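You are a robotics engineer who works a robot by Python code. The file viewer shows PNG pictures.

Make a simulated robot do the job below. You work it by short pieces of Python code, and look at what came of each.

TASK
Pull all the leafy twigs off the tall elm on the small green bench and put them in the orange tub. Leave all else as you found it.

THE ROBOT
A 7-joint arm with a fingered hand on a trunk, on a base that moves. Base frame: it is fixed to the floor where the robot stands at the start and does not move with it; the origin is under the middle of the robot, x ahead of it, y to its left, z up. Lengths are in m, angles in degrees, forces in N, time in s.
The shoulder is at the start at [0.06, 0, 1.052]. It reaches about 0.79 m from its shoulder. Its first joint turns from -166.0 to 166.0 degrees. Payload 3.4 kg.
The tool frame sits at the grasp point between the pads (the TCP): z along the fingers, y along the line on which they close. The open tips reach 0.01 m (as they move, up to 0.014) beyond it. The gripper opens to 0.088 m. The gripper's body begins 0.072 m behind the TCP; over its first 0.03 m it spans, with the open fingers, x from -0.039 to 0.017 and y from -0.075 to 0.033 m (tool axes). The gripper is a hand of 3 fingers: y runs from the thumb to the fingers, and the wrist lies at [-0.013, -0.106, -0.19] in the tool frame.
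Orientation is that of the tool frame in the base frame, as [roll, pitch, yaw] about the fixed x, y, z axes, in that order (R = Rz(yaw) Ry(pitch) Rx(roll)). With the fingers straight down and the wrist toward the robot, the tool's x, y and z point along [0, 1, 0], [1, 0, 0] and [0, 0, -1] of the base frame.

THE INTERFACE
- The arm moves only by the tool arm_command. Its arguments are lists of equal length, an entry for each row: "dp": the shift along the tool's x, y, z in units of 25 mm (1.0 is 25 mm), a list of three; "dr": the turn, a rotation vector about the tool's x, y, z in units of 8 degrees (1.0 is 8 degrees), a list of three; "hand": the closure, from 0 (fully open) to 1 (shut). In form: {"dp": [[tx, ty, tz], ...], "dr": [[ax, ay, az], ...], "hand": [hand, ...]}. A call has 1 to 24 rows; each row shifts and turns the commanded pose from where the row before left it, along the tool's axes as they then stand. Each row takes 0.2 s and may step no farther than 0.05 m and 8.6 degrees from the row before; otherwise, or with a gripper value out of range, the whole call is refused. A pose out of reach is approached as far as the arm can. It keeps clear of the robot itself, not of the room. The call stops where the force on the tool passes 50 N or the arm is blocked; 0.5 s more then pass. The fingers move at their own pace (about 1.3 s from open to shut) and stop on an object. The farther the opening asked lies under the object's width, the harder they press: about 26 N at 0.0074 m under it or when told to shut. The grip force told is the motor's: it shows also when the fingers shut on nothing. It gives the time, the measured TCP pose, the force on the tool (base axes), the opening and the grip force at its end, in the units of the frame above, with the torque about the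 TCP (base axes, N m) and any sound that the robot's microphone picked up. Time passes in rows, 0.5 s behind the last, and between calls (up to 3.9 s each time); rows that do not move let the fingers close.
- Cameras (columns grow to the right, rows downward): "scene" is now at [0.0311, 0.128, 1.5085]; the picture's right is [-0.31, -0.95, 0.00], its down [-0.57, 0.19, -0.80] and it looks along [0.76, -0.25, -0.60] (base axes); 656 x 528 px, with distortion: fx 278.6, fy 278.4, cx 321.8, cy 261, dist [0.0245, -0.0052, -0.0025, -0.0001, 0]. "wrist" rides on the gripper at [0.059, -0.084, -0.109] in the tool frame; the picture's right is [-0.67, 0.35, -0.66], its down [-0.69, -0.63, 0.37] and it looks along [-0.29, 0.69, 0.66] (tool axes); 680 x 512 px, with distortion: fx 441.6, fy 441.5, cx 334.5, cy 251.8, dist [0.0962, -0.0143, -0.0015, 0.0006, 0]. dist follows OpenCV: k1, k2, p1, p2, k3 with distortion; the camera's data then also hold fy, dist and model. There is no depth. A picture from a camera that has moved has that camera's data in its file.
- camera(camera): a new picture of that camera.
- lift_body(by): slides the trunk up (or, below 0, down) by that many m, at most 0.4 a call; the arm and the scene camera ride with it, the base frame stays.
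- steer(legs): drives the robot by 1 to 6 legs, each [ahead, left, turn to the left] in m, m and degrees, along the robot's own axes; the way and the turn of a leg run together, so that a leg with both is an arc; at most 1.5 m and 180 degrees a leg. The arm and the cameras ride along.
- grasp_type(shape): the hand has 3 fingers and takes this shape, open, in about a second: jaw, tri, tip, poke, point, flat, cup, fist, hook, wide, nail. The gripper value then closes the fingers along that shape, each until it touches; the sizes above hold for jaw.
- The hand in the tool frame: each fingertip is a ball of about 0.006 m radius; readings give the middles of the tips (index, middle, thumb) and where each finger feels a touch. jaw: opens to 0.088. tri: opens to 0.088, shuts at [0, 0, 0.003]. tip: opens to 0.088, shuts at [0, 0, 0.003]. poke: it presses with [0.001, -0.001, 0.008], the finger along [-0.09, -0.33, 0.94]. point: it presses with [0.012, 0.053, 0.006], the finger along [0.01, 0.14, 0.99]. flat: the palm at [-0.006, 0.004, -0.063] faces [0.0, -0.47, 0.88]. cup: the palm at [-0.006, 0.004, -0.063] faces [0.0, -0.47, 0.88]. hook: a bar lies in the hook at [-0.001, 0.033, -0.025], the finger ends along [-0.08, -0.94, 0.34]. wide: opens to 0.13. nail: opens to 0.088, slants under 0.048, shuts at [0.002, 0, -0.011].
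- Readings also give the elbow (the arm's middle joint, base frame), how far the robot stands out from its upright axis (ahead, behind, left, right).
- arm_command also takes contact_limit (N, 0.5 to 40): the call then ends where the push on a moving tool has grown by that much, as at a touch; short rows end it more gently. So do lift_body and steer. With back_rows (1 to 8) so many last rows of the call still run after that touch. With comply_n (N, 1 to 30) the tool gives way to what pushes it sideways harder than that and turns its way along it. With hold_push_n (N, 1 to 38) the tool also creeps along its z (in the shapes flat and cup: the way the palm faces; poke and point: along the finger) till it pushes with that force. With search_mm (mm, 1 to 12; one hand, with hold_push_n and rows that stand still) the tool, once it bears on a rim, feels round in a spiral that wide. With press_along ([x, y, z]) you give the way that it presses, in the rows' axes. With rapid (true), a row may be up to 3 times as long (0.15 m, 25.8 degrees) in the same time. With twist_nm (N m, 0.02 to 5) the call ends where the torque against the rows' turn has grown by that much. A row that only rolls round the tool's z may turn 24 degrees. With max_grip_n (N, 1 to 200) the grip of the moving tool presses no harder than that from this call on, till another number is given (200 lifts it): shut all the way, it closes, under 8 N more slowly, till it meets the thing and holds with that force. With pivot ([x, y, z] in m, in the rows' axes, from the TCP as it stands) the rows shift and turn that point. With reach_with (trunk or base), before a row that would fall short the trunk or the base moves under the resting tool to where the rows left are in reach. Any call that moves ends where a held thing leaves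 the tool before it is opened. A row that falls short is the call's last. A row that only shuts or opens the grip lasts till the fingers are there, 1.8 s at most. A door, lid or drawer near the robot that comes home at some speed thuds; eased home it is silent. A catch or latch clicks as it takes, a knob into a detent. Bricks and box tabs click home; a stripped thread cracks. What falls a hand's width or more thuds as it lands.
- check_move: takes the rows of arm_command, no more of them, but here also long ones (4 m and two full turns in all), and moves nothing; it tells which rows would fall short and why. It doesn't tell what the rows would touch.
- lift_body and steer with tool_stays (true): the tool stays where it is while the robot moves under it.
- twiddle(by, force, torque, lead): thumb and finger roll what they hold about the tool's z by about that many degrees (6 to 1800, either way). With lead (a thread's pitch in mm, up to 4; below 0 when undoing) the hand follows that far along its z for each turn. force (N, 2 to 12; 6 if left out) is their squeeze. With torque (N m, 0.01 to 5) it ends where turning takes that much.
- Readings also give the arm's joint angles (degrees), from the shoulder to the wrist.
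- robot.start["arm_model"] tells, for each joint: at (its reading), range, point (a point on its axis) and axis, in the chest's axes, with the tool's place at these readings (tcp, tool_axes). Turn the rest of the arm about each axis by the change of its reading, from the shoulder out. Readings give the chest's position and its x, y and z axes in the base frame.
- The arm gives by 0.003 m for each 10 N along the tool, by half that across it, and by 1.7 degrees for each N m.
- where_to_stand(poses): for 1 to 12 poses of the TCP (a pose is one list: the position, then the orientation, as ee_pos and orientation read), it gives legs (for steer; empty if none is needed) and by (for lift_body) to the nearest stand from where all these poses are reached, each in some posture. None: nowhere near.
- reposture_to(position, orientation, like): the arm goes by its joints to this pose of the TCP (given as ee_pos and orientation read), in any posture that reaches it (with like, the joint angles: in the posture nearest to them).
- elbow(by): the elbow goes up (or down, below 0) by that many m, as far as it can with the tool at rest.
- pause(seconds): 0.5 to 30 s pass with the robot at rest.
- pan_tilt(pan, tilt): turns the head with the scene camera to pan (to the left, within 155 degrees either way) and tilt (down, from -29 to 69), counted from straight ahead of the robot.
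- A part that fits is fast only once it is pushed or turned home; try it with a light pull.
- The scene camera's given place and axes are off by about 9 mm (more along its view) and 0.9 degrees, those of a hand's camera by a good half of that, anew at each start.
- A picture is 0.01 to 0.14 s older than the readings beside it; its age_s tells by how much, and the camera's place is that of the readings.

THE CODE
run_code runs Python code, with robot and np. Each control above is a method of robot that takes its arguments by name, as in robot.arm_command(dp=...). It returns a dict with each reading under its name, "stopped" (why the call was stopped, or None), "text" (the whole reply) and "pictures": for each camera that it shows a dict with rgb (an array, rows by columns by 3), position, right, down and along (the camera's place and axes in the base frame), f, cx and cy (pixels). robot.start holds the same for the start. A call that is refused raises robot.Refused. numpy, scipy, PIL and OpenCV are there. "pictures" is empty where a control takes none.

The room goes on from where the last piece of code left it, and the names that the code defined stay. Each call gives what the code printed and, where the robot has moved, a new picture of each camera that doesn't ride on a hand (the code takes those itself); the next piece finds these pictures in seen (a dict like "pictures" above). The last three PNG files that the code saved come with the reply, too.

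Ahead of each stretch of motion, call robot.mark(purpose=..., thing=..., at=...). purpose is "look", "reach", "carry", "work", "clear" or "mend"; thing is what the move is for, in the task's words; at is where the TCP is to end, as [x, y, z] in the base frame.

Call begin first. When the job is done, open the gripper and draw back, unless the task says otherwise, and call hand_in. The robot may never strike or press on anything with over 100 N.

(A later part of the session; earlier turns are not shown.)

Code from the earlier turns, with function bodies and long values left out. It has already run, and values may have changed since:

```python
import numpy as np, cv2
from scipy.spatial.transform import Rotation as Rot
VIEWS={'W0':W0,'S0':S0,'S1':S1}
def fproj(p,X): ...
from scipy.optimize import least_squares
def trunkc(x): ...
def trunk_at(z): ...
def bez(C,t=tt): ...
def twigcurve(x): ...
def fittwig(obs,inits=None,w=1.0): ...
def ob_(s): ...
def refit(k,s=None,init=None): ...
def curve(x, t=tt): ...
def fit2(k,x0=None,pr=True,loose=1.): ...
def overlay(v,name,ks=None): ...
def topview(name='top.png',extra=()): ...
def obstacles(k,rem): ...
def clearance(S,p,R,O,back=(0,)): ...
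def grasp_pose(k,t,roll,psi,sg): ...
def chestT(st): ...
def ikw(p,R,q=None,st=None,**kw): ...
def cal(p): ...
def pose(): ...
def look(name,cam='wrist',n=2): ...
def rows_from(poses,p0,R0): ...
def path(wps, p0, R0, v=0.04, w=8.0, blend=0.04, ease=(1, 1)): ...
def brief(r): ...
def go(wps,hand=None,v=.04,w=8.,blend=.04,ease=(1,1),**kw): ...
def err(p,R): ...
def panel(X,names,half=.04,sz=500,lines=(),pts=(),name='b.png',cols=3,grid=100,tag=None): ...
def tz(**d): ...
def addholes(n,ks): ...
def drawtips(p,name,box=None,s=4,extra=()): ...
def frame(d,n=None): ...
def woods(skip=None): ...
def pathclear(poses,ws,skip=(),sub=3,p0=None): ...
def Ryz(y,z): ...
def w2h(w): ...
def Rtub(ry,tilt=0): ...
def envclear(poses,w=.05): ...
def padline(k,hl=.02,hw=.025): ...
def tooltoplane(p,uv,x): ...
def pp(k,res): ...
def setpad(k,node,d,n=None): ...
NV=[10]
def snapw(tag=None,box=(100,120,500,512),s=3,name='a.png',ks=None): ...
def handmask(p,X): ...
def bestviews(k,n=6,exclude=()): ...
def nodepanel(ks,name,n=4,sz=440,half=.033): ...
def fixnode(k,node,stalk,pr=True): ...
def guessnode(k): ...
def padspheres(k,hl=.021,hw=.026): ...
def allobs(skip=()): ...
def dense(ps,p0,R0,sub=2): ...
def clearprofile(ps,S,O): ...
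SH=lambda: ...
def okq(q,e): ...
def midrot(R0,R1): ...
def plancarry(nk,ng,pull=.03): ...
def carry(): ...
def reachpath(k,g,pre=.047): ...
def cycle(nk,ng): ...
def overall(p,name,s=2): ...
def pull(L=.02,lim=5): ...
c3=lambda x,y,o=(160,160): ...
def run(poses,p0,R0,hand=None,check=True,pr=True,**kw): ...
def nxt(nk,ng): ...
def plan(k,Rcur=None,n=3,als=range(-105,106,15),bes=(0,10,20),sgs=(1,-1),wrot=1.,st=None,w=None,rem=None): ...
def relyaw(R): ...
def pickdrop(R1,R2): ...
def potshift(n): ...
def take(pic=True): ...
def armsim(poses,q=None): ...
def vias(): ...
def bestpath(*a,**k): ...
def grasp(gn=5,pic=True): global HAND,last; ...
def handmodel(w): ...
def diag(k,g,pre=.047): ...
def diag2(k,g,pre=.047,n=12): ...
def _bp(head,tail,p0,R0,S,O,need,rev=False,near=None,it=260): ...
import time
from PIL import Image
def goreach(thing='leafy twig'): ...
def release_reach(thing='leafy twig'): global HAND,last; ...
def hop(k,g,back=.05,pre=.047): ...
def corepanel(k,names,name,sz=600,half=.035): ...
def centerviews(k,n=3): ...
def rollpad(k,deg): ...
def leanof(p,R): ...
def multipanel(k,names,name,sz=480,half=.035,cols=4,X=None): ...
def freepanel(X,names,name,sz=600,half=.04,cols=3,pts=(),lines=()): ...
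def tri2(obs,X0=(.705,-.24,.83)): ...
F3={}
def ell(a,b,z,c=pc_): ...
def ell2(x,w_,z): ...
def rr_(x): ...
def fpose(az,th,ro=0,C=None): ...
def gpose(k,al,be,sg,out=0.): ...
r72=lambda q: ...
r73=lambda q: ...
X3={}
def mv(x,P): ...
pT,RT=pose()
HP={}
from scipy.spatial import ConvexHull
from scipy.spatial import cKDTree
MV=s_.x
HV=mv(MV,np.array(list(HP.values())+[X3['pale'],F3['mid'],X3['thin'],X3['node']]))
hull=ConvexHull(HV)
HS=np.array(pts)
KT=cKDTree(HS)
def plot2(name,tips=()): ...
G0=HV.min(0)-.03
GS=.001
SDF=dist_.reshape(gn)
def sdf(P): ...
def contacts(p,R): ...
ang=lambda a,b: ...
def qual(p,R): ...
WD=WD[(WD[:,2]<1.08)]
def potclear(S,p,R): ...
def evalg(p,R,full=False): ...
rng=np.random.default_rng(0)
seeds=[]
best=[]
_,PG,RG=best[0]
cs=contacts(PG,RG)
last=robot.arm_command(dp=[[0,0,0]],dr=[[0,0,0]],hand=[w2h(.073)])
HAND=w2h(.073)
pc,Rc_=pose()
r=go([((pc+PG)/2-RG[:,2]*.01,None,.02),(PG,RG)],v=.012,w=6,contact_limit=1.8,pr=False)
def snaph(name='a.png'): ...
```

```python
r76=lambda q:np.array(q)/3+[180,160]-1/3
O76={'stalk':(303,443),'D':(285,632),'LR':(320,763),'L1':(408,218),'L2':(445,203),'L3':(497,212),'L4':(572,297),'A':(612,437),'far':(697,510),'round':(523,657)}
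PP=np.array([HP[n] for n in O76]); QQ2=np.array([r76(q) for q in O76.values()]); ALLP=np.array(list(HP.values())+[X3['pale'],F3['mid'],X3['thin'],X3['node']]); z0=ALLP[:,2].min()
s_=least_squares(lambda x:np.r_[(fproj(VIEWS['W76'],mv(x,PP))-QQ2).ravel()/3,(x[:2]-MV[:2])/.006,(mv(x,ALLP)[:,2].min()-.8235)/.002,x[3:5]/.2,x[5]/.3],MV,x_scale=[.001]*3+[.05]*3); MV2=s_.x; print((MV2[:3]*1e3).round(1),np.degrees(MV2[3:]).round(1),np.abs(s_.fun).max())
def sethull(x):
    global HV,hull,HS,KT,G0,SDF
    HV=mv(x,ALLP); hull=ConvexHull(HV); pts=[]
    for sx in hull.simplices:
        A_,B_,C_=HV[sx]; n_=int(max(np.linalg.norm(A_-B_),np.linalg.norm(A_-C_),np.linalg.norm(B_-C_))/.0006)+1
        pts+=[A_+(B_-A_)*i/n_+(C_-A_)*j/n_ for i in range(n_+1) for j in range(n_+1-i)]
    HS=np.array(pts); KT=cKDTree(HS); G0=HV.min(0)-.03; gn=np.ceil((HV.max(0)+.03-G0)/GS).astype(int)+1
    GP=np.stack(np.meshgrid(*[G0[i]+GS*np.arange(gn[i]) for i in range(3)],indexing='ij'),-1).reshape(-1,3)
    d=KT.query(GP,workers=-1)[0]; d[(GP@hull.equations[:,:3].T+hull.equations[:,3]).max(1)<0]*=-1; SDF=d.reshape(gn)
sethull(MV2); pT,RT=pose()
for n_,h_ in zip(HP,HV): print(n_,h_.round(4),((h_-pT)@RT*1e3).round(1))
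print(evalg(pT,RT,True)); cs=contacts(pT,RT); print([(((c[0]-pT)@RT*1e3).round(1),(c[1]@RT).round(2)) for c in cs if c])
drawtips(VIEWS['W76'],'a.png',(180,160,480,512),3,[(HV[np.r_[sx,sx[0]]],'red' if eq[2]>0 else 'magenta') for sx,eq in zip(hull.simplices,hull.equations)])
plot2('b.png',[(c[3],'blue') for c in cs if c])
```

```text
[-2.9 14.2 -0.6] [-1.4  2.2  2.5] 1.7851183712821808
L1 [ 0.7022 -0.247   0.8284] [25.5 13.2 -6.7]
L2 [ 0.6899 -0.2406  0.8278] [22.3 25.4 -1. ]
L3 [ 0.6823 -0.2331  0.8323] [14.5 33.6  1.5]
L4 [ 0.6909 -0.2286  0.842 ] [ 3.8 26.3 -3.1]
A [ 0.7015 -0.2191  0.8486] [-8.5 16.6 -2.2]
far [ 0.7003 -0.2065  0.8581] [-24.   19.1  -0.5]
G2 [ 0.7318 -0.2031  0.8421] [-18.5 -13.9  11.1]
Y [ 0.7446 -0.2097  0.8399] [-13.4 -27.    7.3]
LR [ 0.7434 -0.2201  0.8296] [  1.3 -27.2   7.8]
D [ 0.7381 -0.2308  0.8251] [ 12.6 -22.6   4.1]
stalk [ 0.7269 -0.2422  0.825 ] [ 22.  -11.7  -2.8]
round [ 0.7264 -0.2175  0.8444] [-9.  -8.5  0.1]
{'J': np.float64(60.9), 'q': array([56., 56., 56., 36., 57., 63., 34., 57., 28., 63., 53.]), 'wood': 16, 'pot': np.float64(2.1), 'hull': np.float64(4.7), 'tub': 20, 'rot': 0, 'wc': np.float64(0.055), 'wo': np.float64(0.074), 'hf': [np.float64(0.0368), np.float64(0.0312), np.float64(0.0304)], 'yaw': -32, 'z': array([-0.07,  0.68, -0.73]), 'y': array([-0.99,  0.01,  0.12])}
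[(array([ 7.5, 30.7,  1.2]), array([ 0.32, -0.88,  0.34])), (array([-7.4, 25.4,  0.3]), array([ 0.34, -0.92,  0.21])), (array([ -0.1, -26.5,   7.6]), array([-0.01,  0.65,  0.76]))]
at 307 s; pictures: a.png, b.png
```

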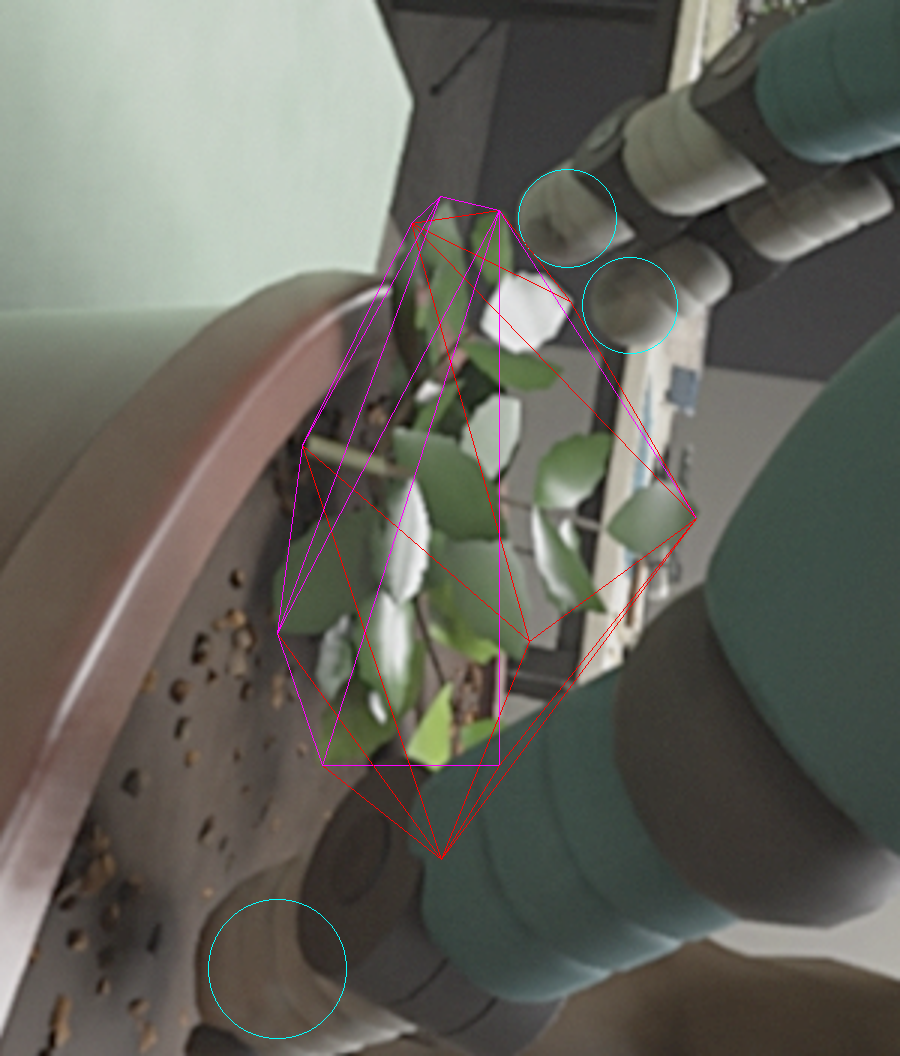

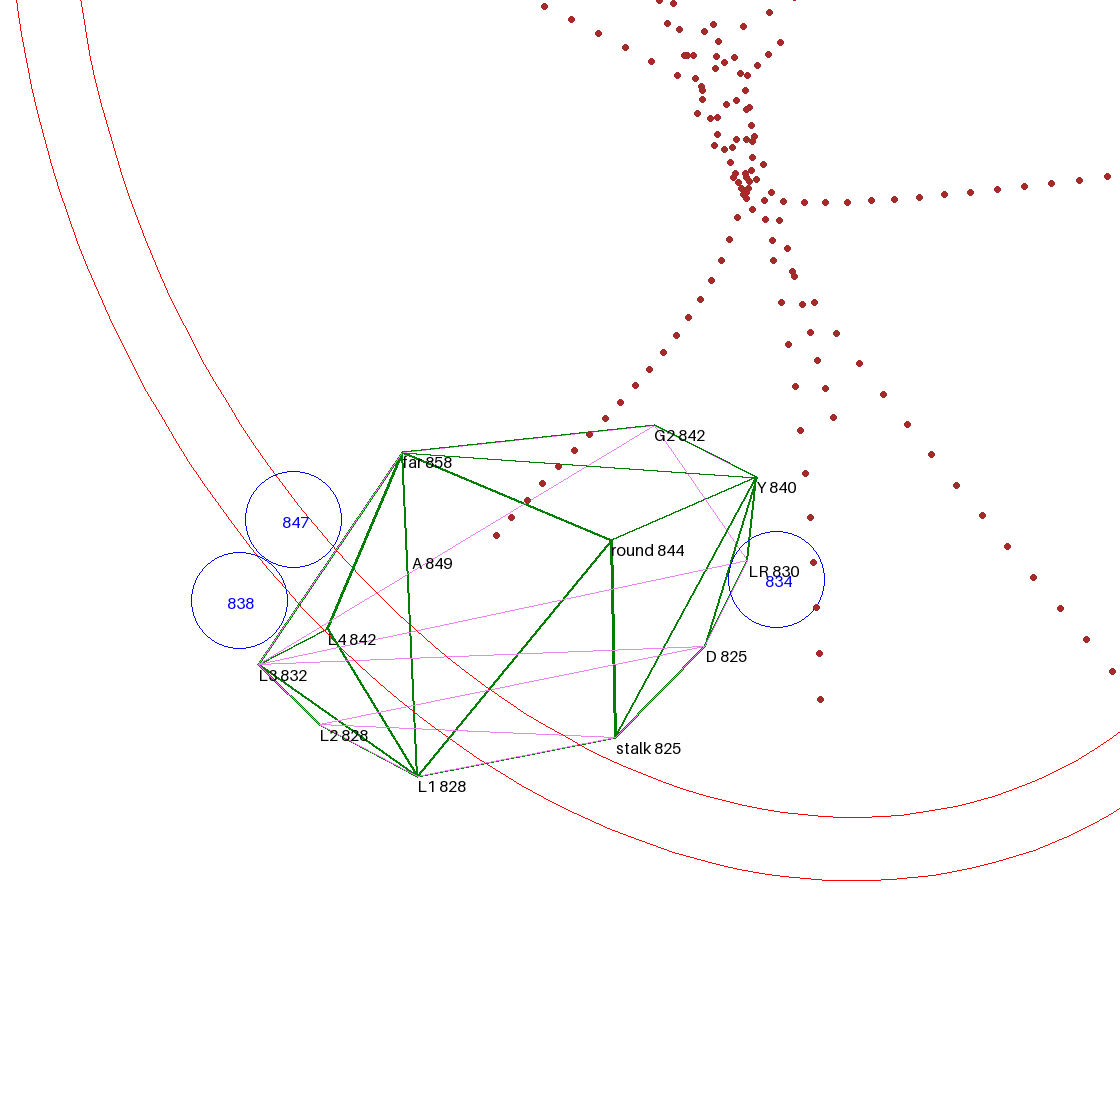

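```python
best=[]
for st in([0,.009,0],[0,.011,-.002]):
    p_=pT+st; R_=RT.copy(); f_=lambda p,R:evalg(p,R)+.12*np.degrees(Rot.from_matrix(RT.T@R).magnitude()); J=f_(p_,R_); t0=time.time()
    while time.time()-t0<18:
        sc=rng.choice([.3,1]); p2=p_+rng.normal(size=3)*.0015*sc; R2=Rot.from_rotvec(rng.normal(size=3)*.05*sc).as_matrix()@R_; J2=f_(p2,R2)
        if J2<J: J,p_,R_=J2,p2,R2
    best.append((J,p_,R_)); print(p_.round(4),evalg(p_,R_,True))
best.sort(key=lambda a:a[0]); _,PG,RG=best[0]
cs=contacts(PG,RG); print([(((c[0]-PG)@RG*1e3).round(1),(c[1]@RG).round(2)) for c in cs])
S_=handmodel(.077); ps=path([(PG,RG)],pT,RT,v=.008,w=6); dd=dense(ps,pT,RT)
print(len(ps),'hull %.1f'%(1e3*min((sdf(S_[:,:3]@R.T+p)-S_[:,3]).min() for p,R in dd)),'pot %.1f'%(1e3*min(potclear(S_,p,R) for p,R in dd)),'wood %.0f'%(1e3*clearprofile(dd,S_,WD).min()),envclear(dd,.077),armsim(ps))
plot2('b.png',[(c[3],'blue') for c in cs if c])
```

```text
[ 0.7159 -0.2136  0.8388] {'J': np.float64(20.0), 'q': array([13., 13., 13., 21., 17., 17., 20., 13., 21., 22., 13.]), 'wood': 11, 'pot': np.float64(2.0), 'hull': np.float64(3.6), 'tub': 15, 'rot': 5, 'wc': np.float64(0.055), 'wo': np.float64(0.067), 'hf': [np.float64(0.0336), np.float64(0.0256), np.float64(0.0336)], 'yaw': -35, 'z': array([-0.03,  0.72, -0.7 ]), 'y': array([-0.99,  0.08,  0.12])}
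[ 0.7162 -0.2138  0.8385] {'J': np.float64(20.8), 'q': array([15., 15., 15., 19., 18., 17., 19., 14., 22., 20., 15.]), 'wood': 11, 'pot': np.float64(2.1), 'hull': np.float64(3.3), 'tub': 15, 'rot': 4, 'wc': np.float64(0.056), 'wo': np.float64(0.069), 'hf': [np.float64(0.0344), np.float64(0.0264), np.float64(0.0336)], 'yaw': -34, 'z': array([-0.03,  0.72, -0.69]), 'y': array([-0.99,  0.06,  0.11])}
[(array([ 8.7, 26.2, -8.3]), array([ 0.3 , -0.95,  0.09])), (array([-8.3, 20.6, -8. ]), array([ 0.31, -0.94,  0.14])), (array([  0.3, -28. ,   1. ]), array([ 0.06,  0.94, -0.33]))]
4 hull 5.7 pot 1.4 wood 11 {'wall': 181, 'rim': 17, 'floor': 65} {'arm_tree': 59, 'arm_wall': 121, 'ikerr': np.float64(0.0002), 'j4': (79, 82), 'j6': (54, 58), 'j7': 79, 'lean': 68}
at 307 s; pictures: b.png
```

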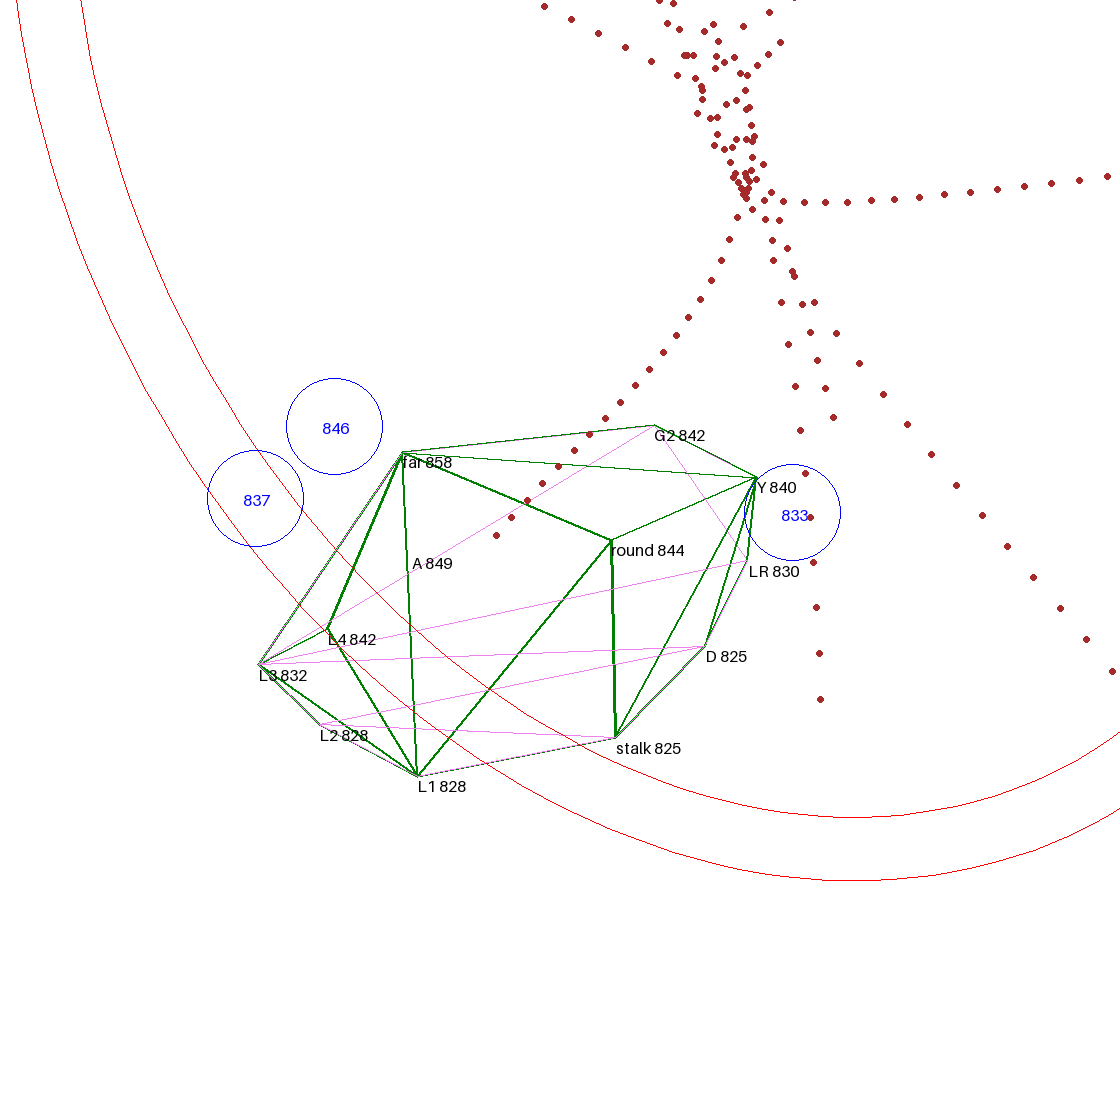

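```python
robot.mark(purpose='mend',thing='leafy twig that fell on the pot rim',at=PG.tolist())
r=go([(PG,RG)],v=.008,w=6,contact_limit=1.8,pr=False); print(err(PG,RG),{k:r.get(k) for k in('t','stopped','touch','heard','wrist_force','grip_width')})
snaph('a.png')
if not(r['stopped'] or r.get('touch')) and np.abs(err(PG,RG)[0]).max()<2.5:
    last=robot.arm_command(dp=[[0,0,0]]*2,dr=[[0,0,0]]*2,hand=[1.0]*2,max_grip_n=4); HAND=1.0
    print({k:last.get(k) for k in('t','stopped','grip_width','grasp_force','fingertips','touch','heard','mean force')}); snaph('b.png')
```

```text
(array([-0.7,  0. ,  1. ]), array([-0.1,  0.1, -0.1])) {'t': 308.3, 'stopped': None, 'touch': None, 'heard': None, 'wrist_force': [0.5, -0.7, 0.5], 'grip_width': 0.0775}
W77
{'t': 310.7, 'stopped': None, 'grip_width': 0.0455, 'grasp_force': 0.8, 'fingertips': [[0.004, 0.025, 0.0033], [-0.0087, 0.007, 0.0044], [-0.0001, -0.0408, 0.003]], 'touch': None, 'heard': None, 'mean force': [0.15, -0.01, 0.02]}
W78
at 311 s; pictures: scene, a.png, b.png
```

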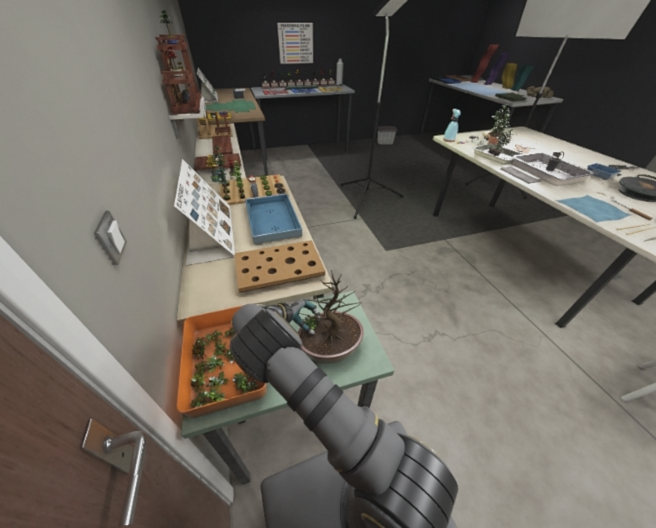

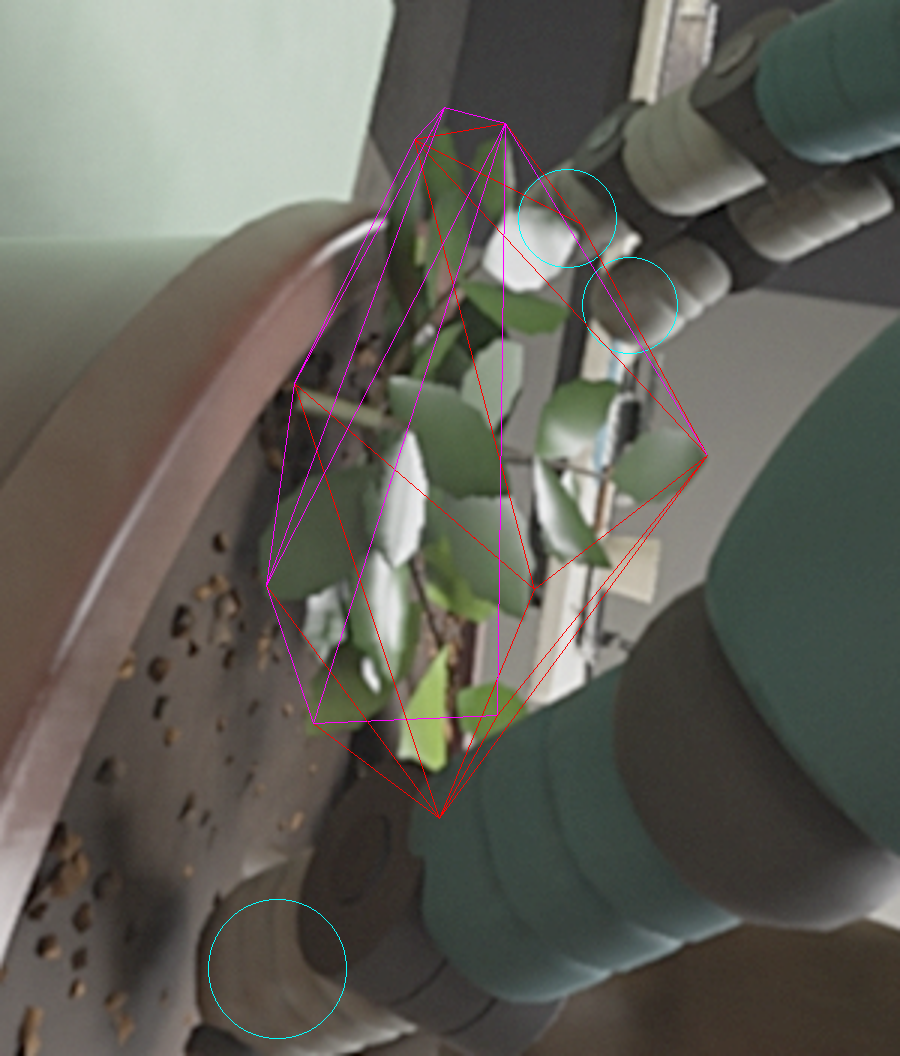

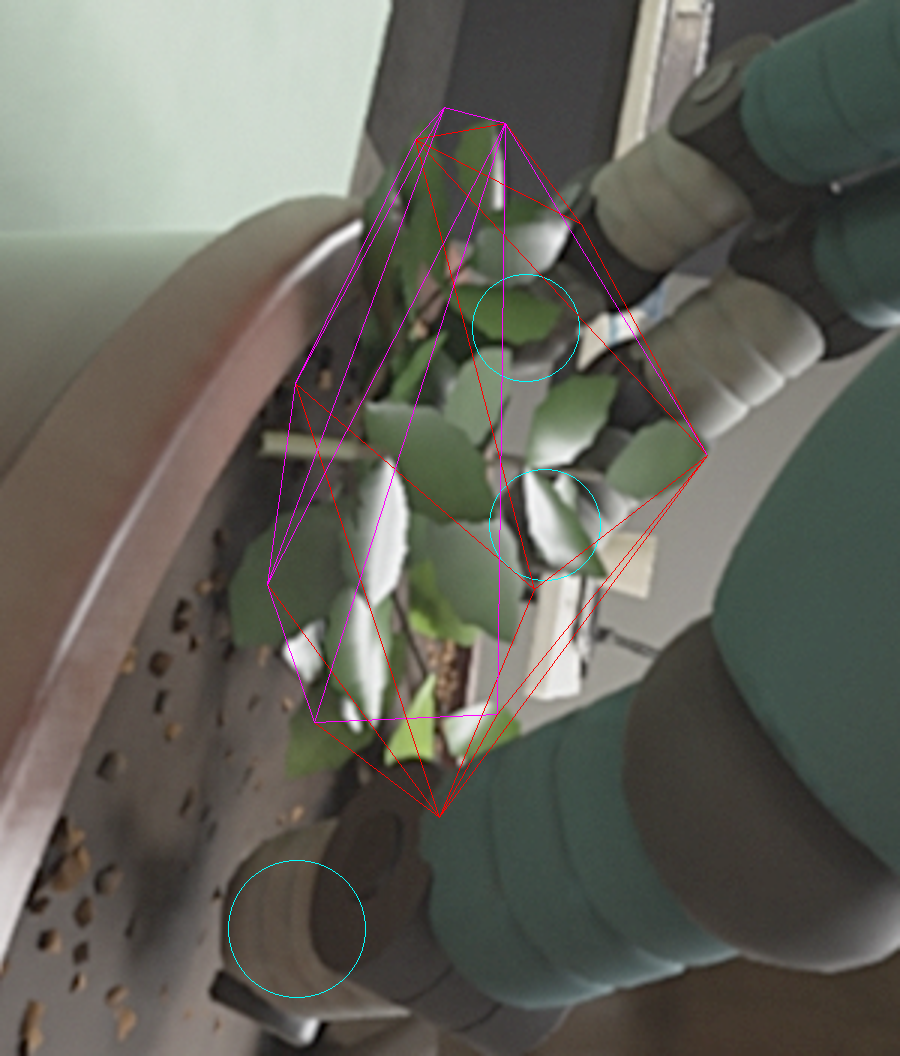

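```python
last=robot.arm_command(dp=[[0,0,0]]*3,dr=[[0,0,0]]*3,hand=[1.0]*3,max_grip_n=4)
print({k:last.get(k) for k in('t','stopped','grip_width','grasp_force','fingertips','touch','heard','mean force')}); snaph('b.png')
```

```text
{'t': 312.1, 'stopped': None, 'grip_width': 0.0112, 'grasp_force': 0.0, 'fingertips': [[0.0054, 0.0061, 0.0042], [-0.0092, 0.0015, 0.0026], [0.0002, -0.023, 0.0035]], 'touch': None, 'heard': None, 'mean force': [0.15, -0.13, -0.16]}
W79
at 312 s; pictures: scene, b.png
```

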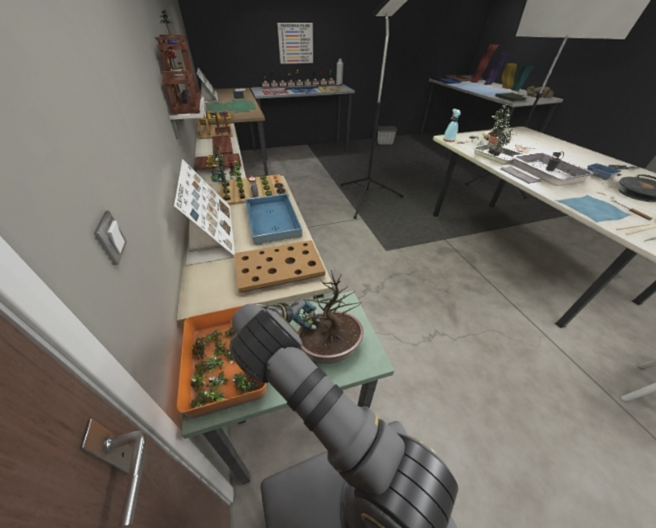

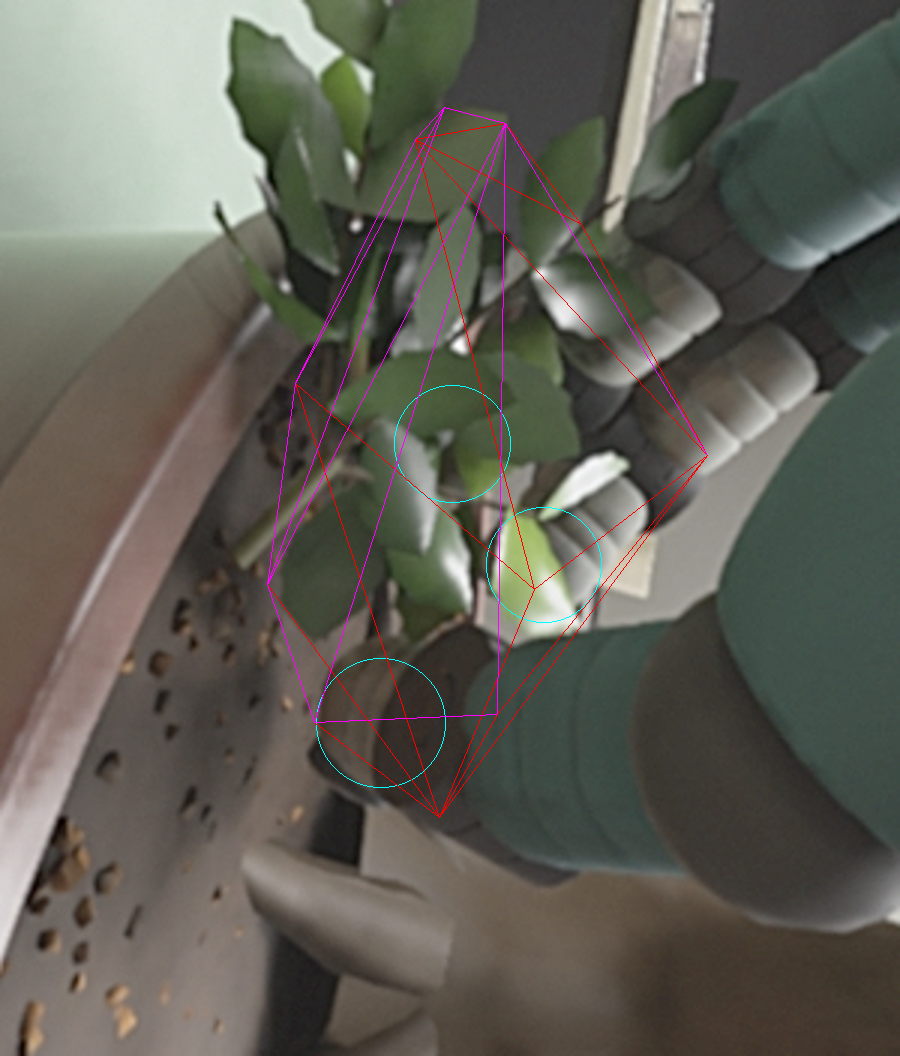

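```python
p=look('W80',n=4); NV[0]=81
im=(np.clip(p['rgb']/255.,0,1)**.6*255).astype('uint8'); Image.fromarray(im).crop((190,110,470,450)).resize((1260,1530),Image.LANCZOS).save('a.png')
im=(np.clip(VIEWS['W78']['rgb']/255.,0,1)**.6*255).astype('uint8'); Image.fromarray(im).crop((190,160,470,500)).resize((1120,1360),Image.LANCZOS).save('b.png')
s=look('S18','scene',4); Image.fromarray(s['rgb'].astype('uint8')).crop((270,280,370,370)).resize((1000,900),Image.LANCZOS).save('c.png')
```

```text
at 312 s; pictures: a.png, b.png, c.png
```

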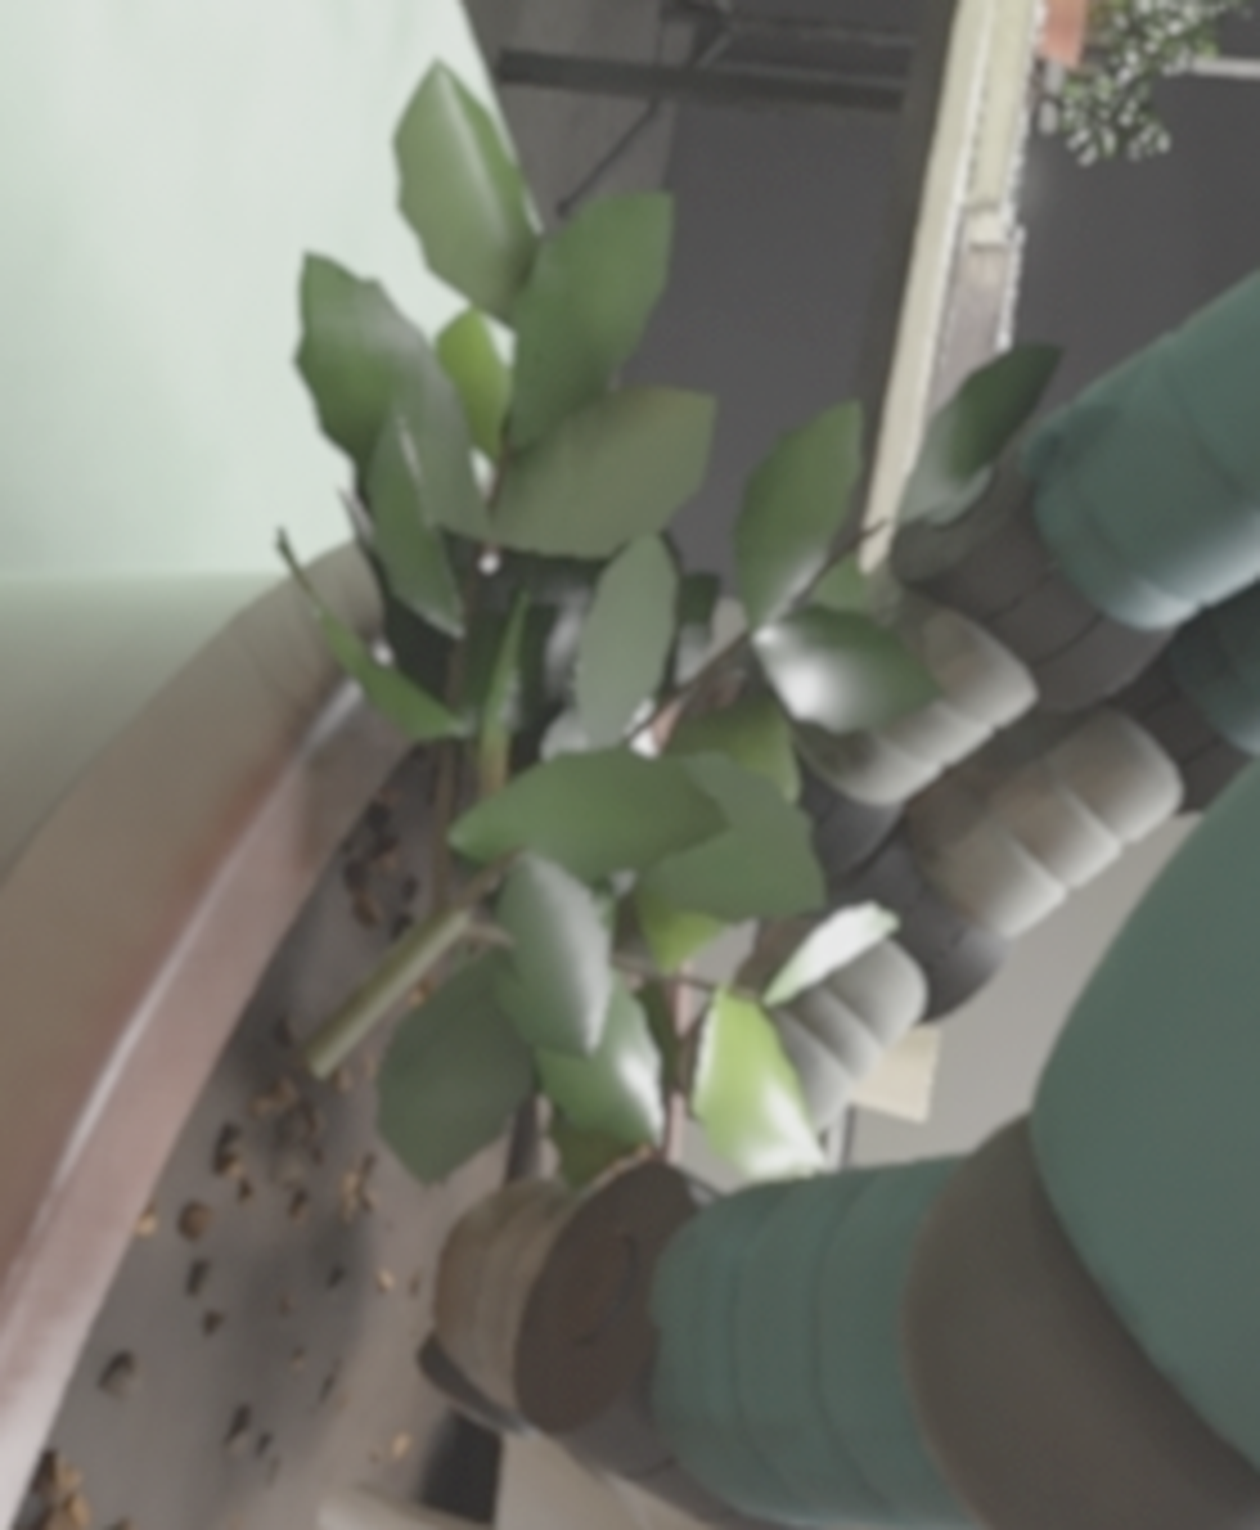

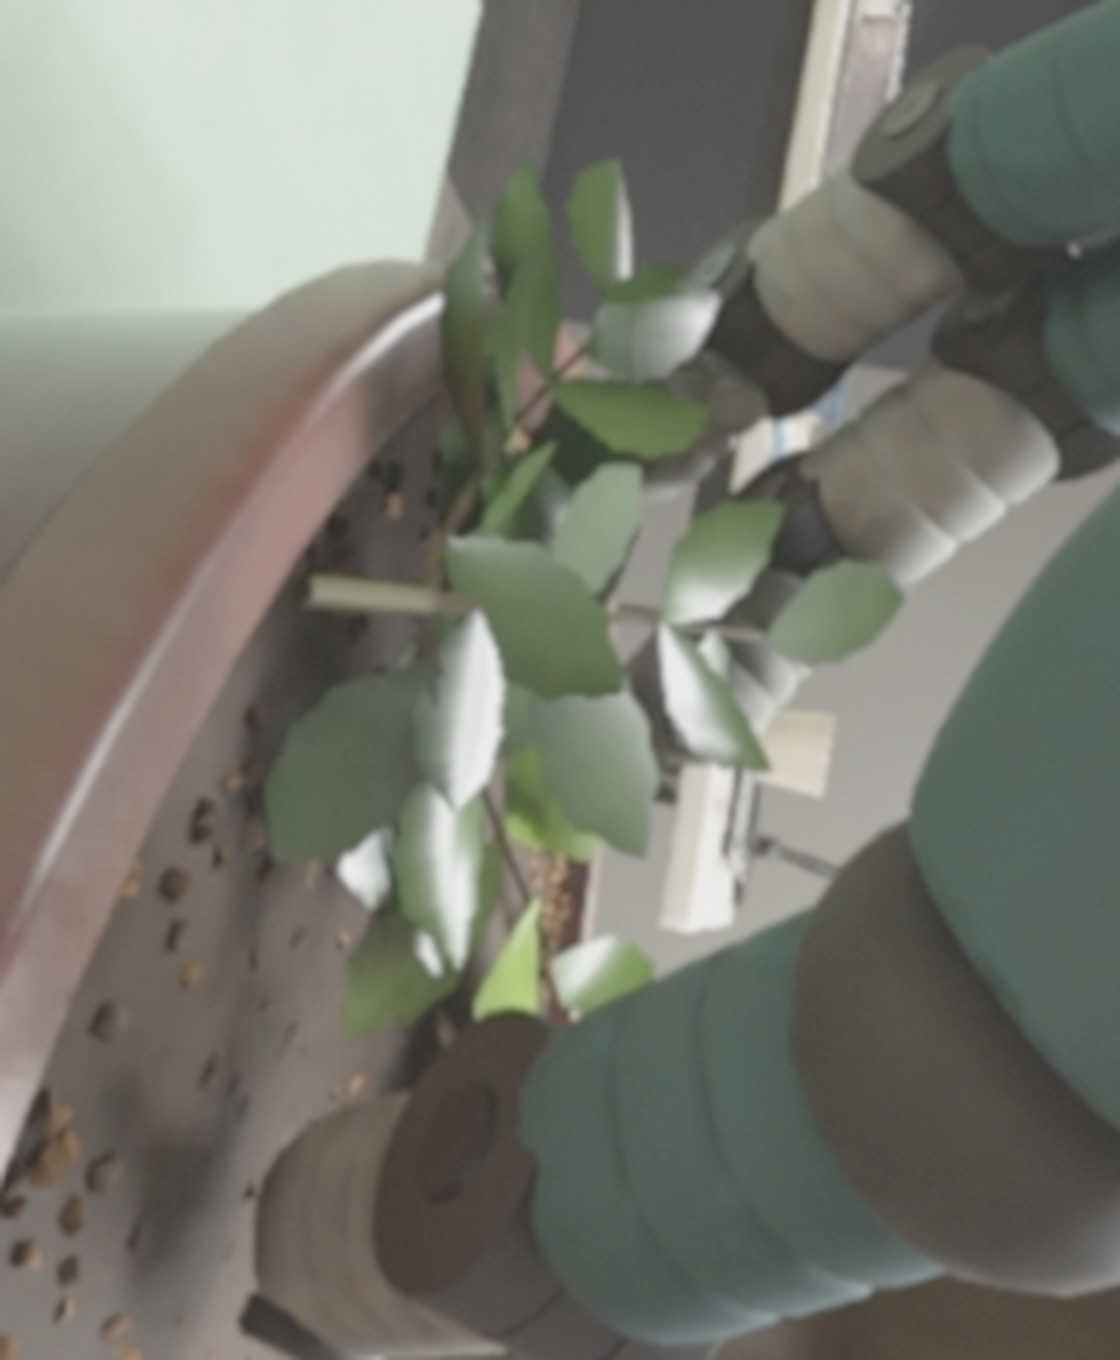

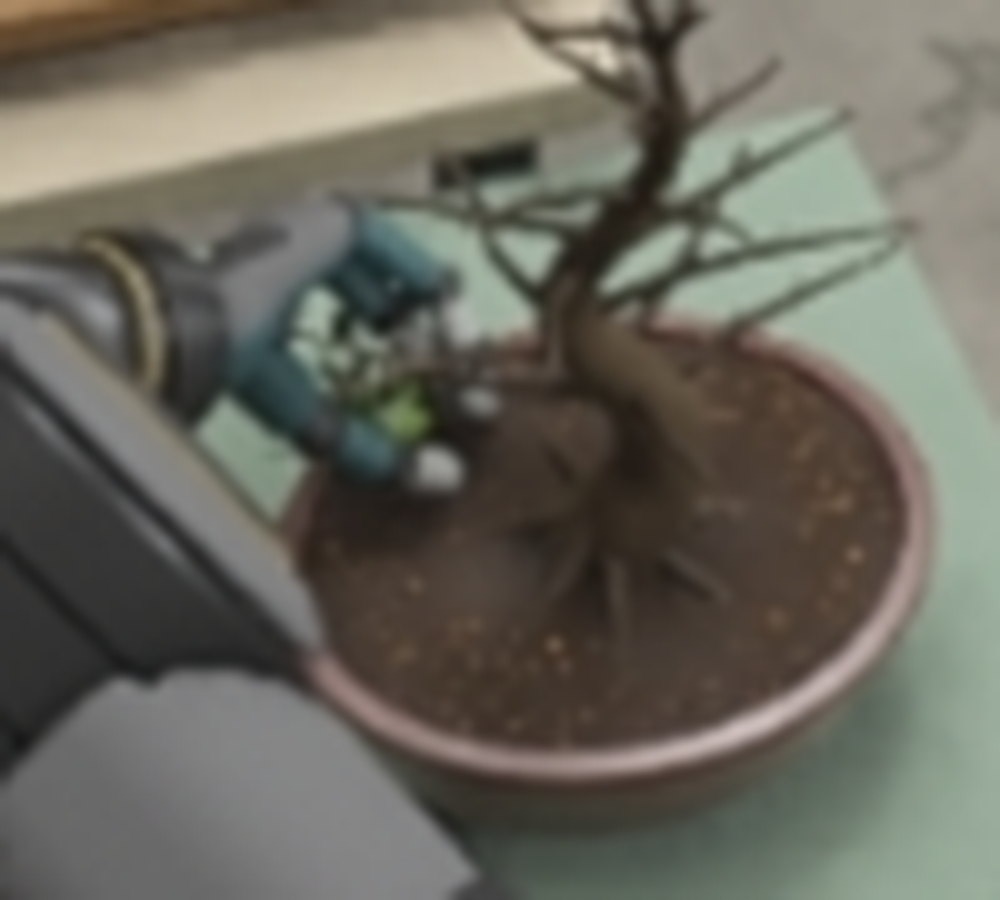

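```python
r80=lambda q:np.array(q)/4.5+[190,110]-.39
r78=lambda q:np.array(q)/4+[190,160]-.375
M3=dict(HP); M3['node']=X3['node']; M3['pale']=X3['pale']
O80={'stalk':(312,1072),'node':(465,915),'L1':(280,530),'L2':(305,255),'L3':(438,60),'L4':(670,195),'pale':(625,640),'A':(858,403),'far':(1060,350),'round':(820,905),'D':(430,1185),'G2':(895,915),'Y':(825,1172)}
O78={'stalk':(308,592),'node':(440,600),'L1':(480,230),'L2':(527,163),'L3':(617,160),'L4':(722,293),'pale':(600,525),'A':(782,505),'far':(905,595),'round':(645,855),'D':(275,860),'LR':(348,1033),'G2':(655,968)}
def fitpose(view,O,rq,x0):
    P_=np.array([M3[n] for n in O]); Q_=np.array([rq(q) for q in O.values()]); bs=None
    for i in range(12):
        s=least_squares(lambda x:(fproj(VIEWS[view],mv(x,P_))-Q_).ravel(),x0+np.r_[rng.normal(size=3)*.005,rng.normal(size=3)*.5]*(i>0),x_scale=[.001]*3+[.05]*3)
        if bs is None or s.cost<bs.cost: bs=s
    print(view,(bs.x[:3]*1e3).round(1),np.degrees(bs.x[3:]).round(1),'rms',np.sqrt(2*bs.cost/len(P_)).round(1)); return bs.x
pT,RT=pose()
x78=fitpose('W78',O78,r78,MV2); x80=fitpose('W80',O80,r80,MV2)
for n_,X in M3.items(): print(n_.ljust(6),((mv(x78,X)-pT)@RT*1e3).round(0),'z %.3f'%mv(x78,X)[2],' now',((mv(x80,X)-pT)@RT*1e3).round(0),mv(x80,X).round(3))
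print(RT.round(2), (RT.T@[0,0,-1.]).round(2))
```

```text
W78 [ 1.  13.6 -0.9] [0.9 3.2 9.5] rms 4.0
W80 [ 4.6 -5.4  0.2] [ 8.5 -9.2 55.3] rms 6.7
L1     [ 34.   3. -18.] z 0.827  now [ 45. -22. -30.] [ 0.733 -0.267  0.824]
L2     [ 33.  16. -14.] z 0.827  now [ 53. -11. -31.] [ 0.721 -0.272  0.821]
L3     [ 26.  26. -13.] z 0.832  now [ 54.  -0. -35.] [ 0.71  -0.275  0.825]
L4     [ 14.  19. -16.] z 0.842  now [ 41.   1. -38.] [ 0.711 -0.268  0.836]
A      [  1.  11. -14.] z 0.849  now [ 26.   5. -36.] [ 0.709 -0.256  0.846]
far    [-14.  16. -12.] z 0.859  now [ 17.  18. -40.] [ 0.697 -0.252  0.856]
G2     [-12. -16.   4.] z 0.842  now [ -0.   2. -13.] [ 0.714 -0.221  0.848]
Y      [ -9. -30.   2.] z 0.840  now [ -7. -10.  -9.] [ 0.727 -0.215  0.849]
LR     [  6. -32.   2.] z 0.829  now [  3. -20.  -5.] [ 0.736 -0.219  0.837]
D      [ 17. -29.  -2.] z 0.824  now [ 13. -27.  -7.] [ 0.741 -0.229  0.831]
stalk  [ 28. -20. -11.] z 0.824  now [ 26. -31. -16.] [ 0.744 -0.244  0.827]
round  [ -3. -13.  -8.] z 0.844  now [  8.  -7. -23.] [ 0.722 -0.235  0.848]
node   [ 20. -13.  -9.] z 0.830  now [ 24. -21. -19.] [ 0.734 -0.244  0.832]
pale   [12.  3. -8.] z 0.836  now [ 30.  -5. -26.] [ 0.718 -0.252  0.835]
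[[-0.14 -0.99 -0.03]
 [-0.69  0.07  0.72]
 [-0.71  0.12 -0.7 ]] [ 0.71 -0.12  0.7 ]
at 312 s; pictures: none, as the robot has not moved
```

```python
robot.mark(purpose='mend',thing='leafy twig that fell on the pot rim',at=pose()[0].tolist())
last=robot.arm_command(dp=[[0,0,0]],dr=[[0,0,0]],hand=[w2h(.06)]); HAND=w2h(.06); print({k:last.get(k) for k in('t','grip_width','touch','heard','stopped','fingertips')})
p=look('W81',n=4); NV[0]=82
im=(np.clip(p['rgb']/255.,0,1)**.6*255).astype('uint8'); Image.fromarray(im).crop((190,110,470,450)).resize((1260,1530),Image.LANCZOS).save('a.png')
```

```text
{'t': 313.3, 'grip_width': 0.0619, 'touch': None, 'heard': None, 'stopped': None, 'fingertips': [[0.0045, 0.0371, 0.0031], [-0.009, 0.0374, 0.0033], [0.0003, -0.0387, 0.0025]]}
at 313 s; pictures: scene, a.png
```

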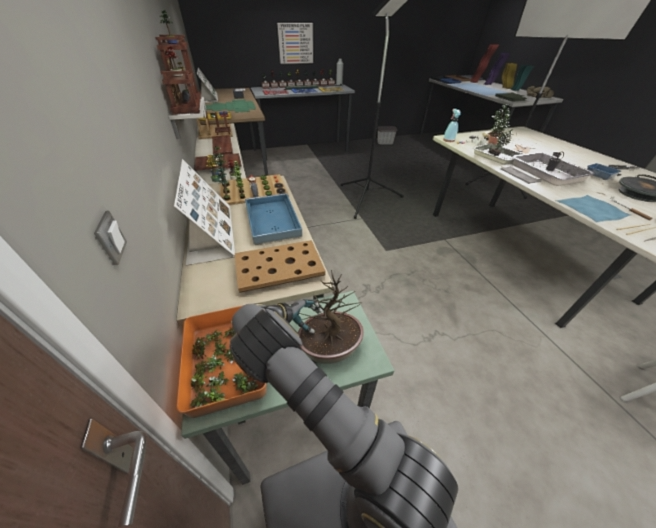

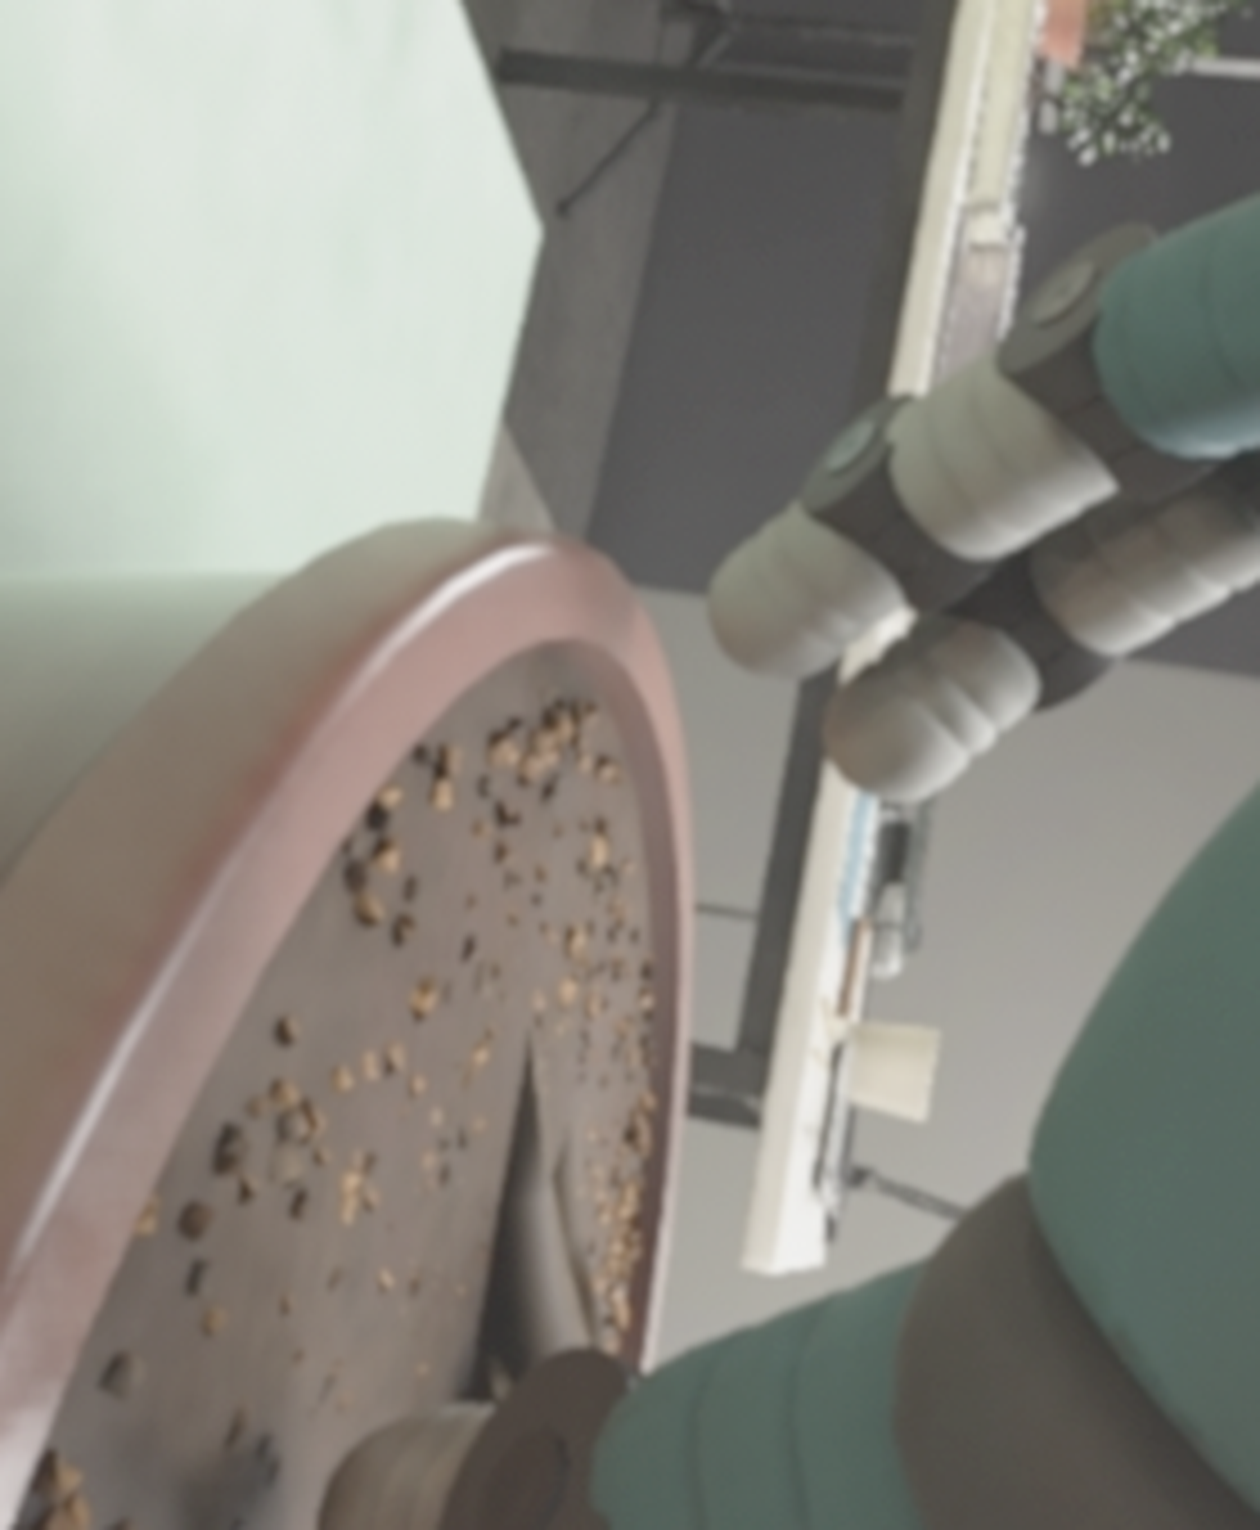

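```python
im=(np.clip(VIEWS['W81']['rgb']/255.,0,1)**.7*255).astype('uint8'); Image.fromarray(im).resize((1360,1024),Image.LANCZOS).save('a.png')
s=look('S19','scene',4); Image.fromarray(s['rgb'].astype('uint8')).crop((240,260,400,400)).resize((1120,980),Image.LANCZOS).save('c.png')
```

```text
at 313 s; pictures: a.png, c.png
```

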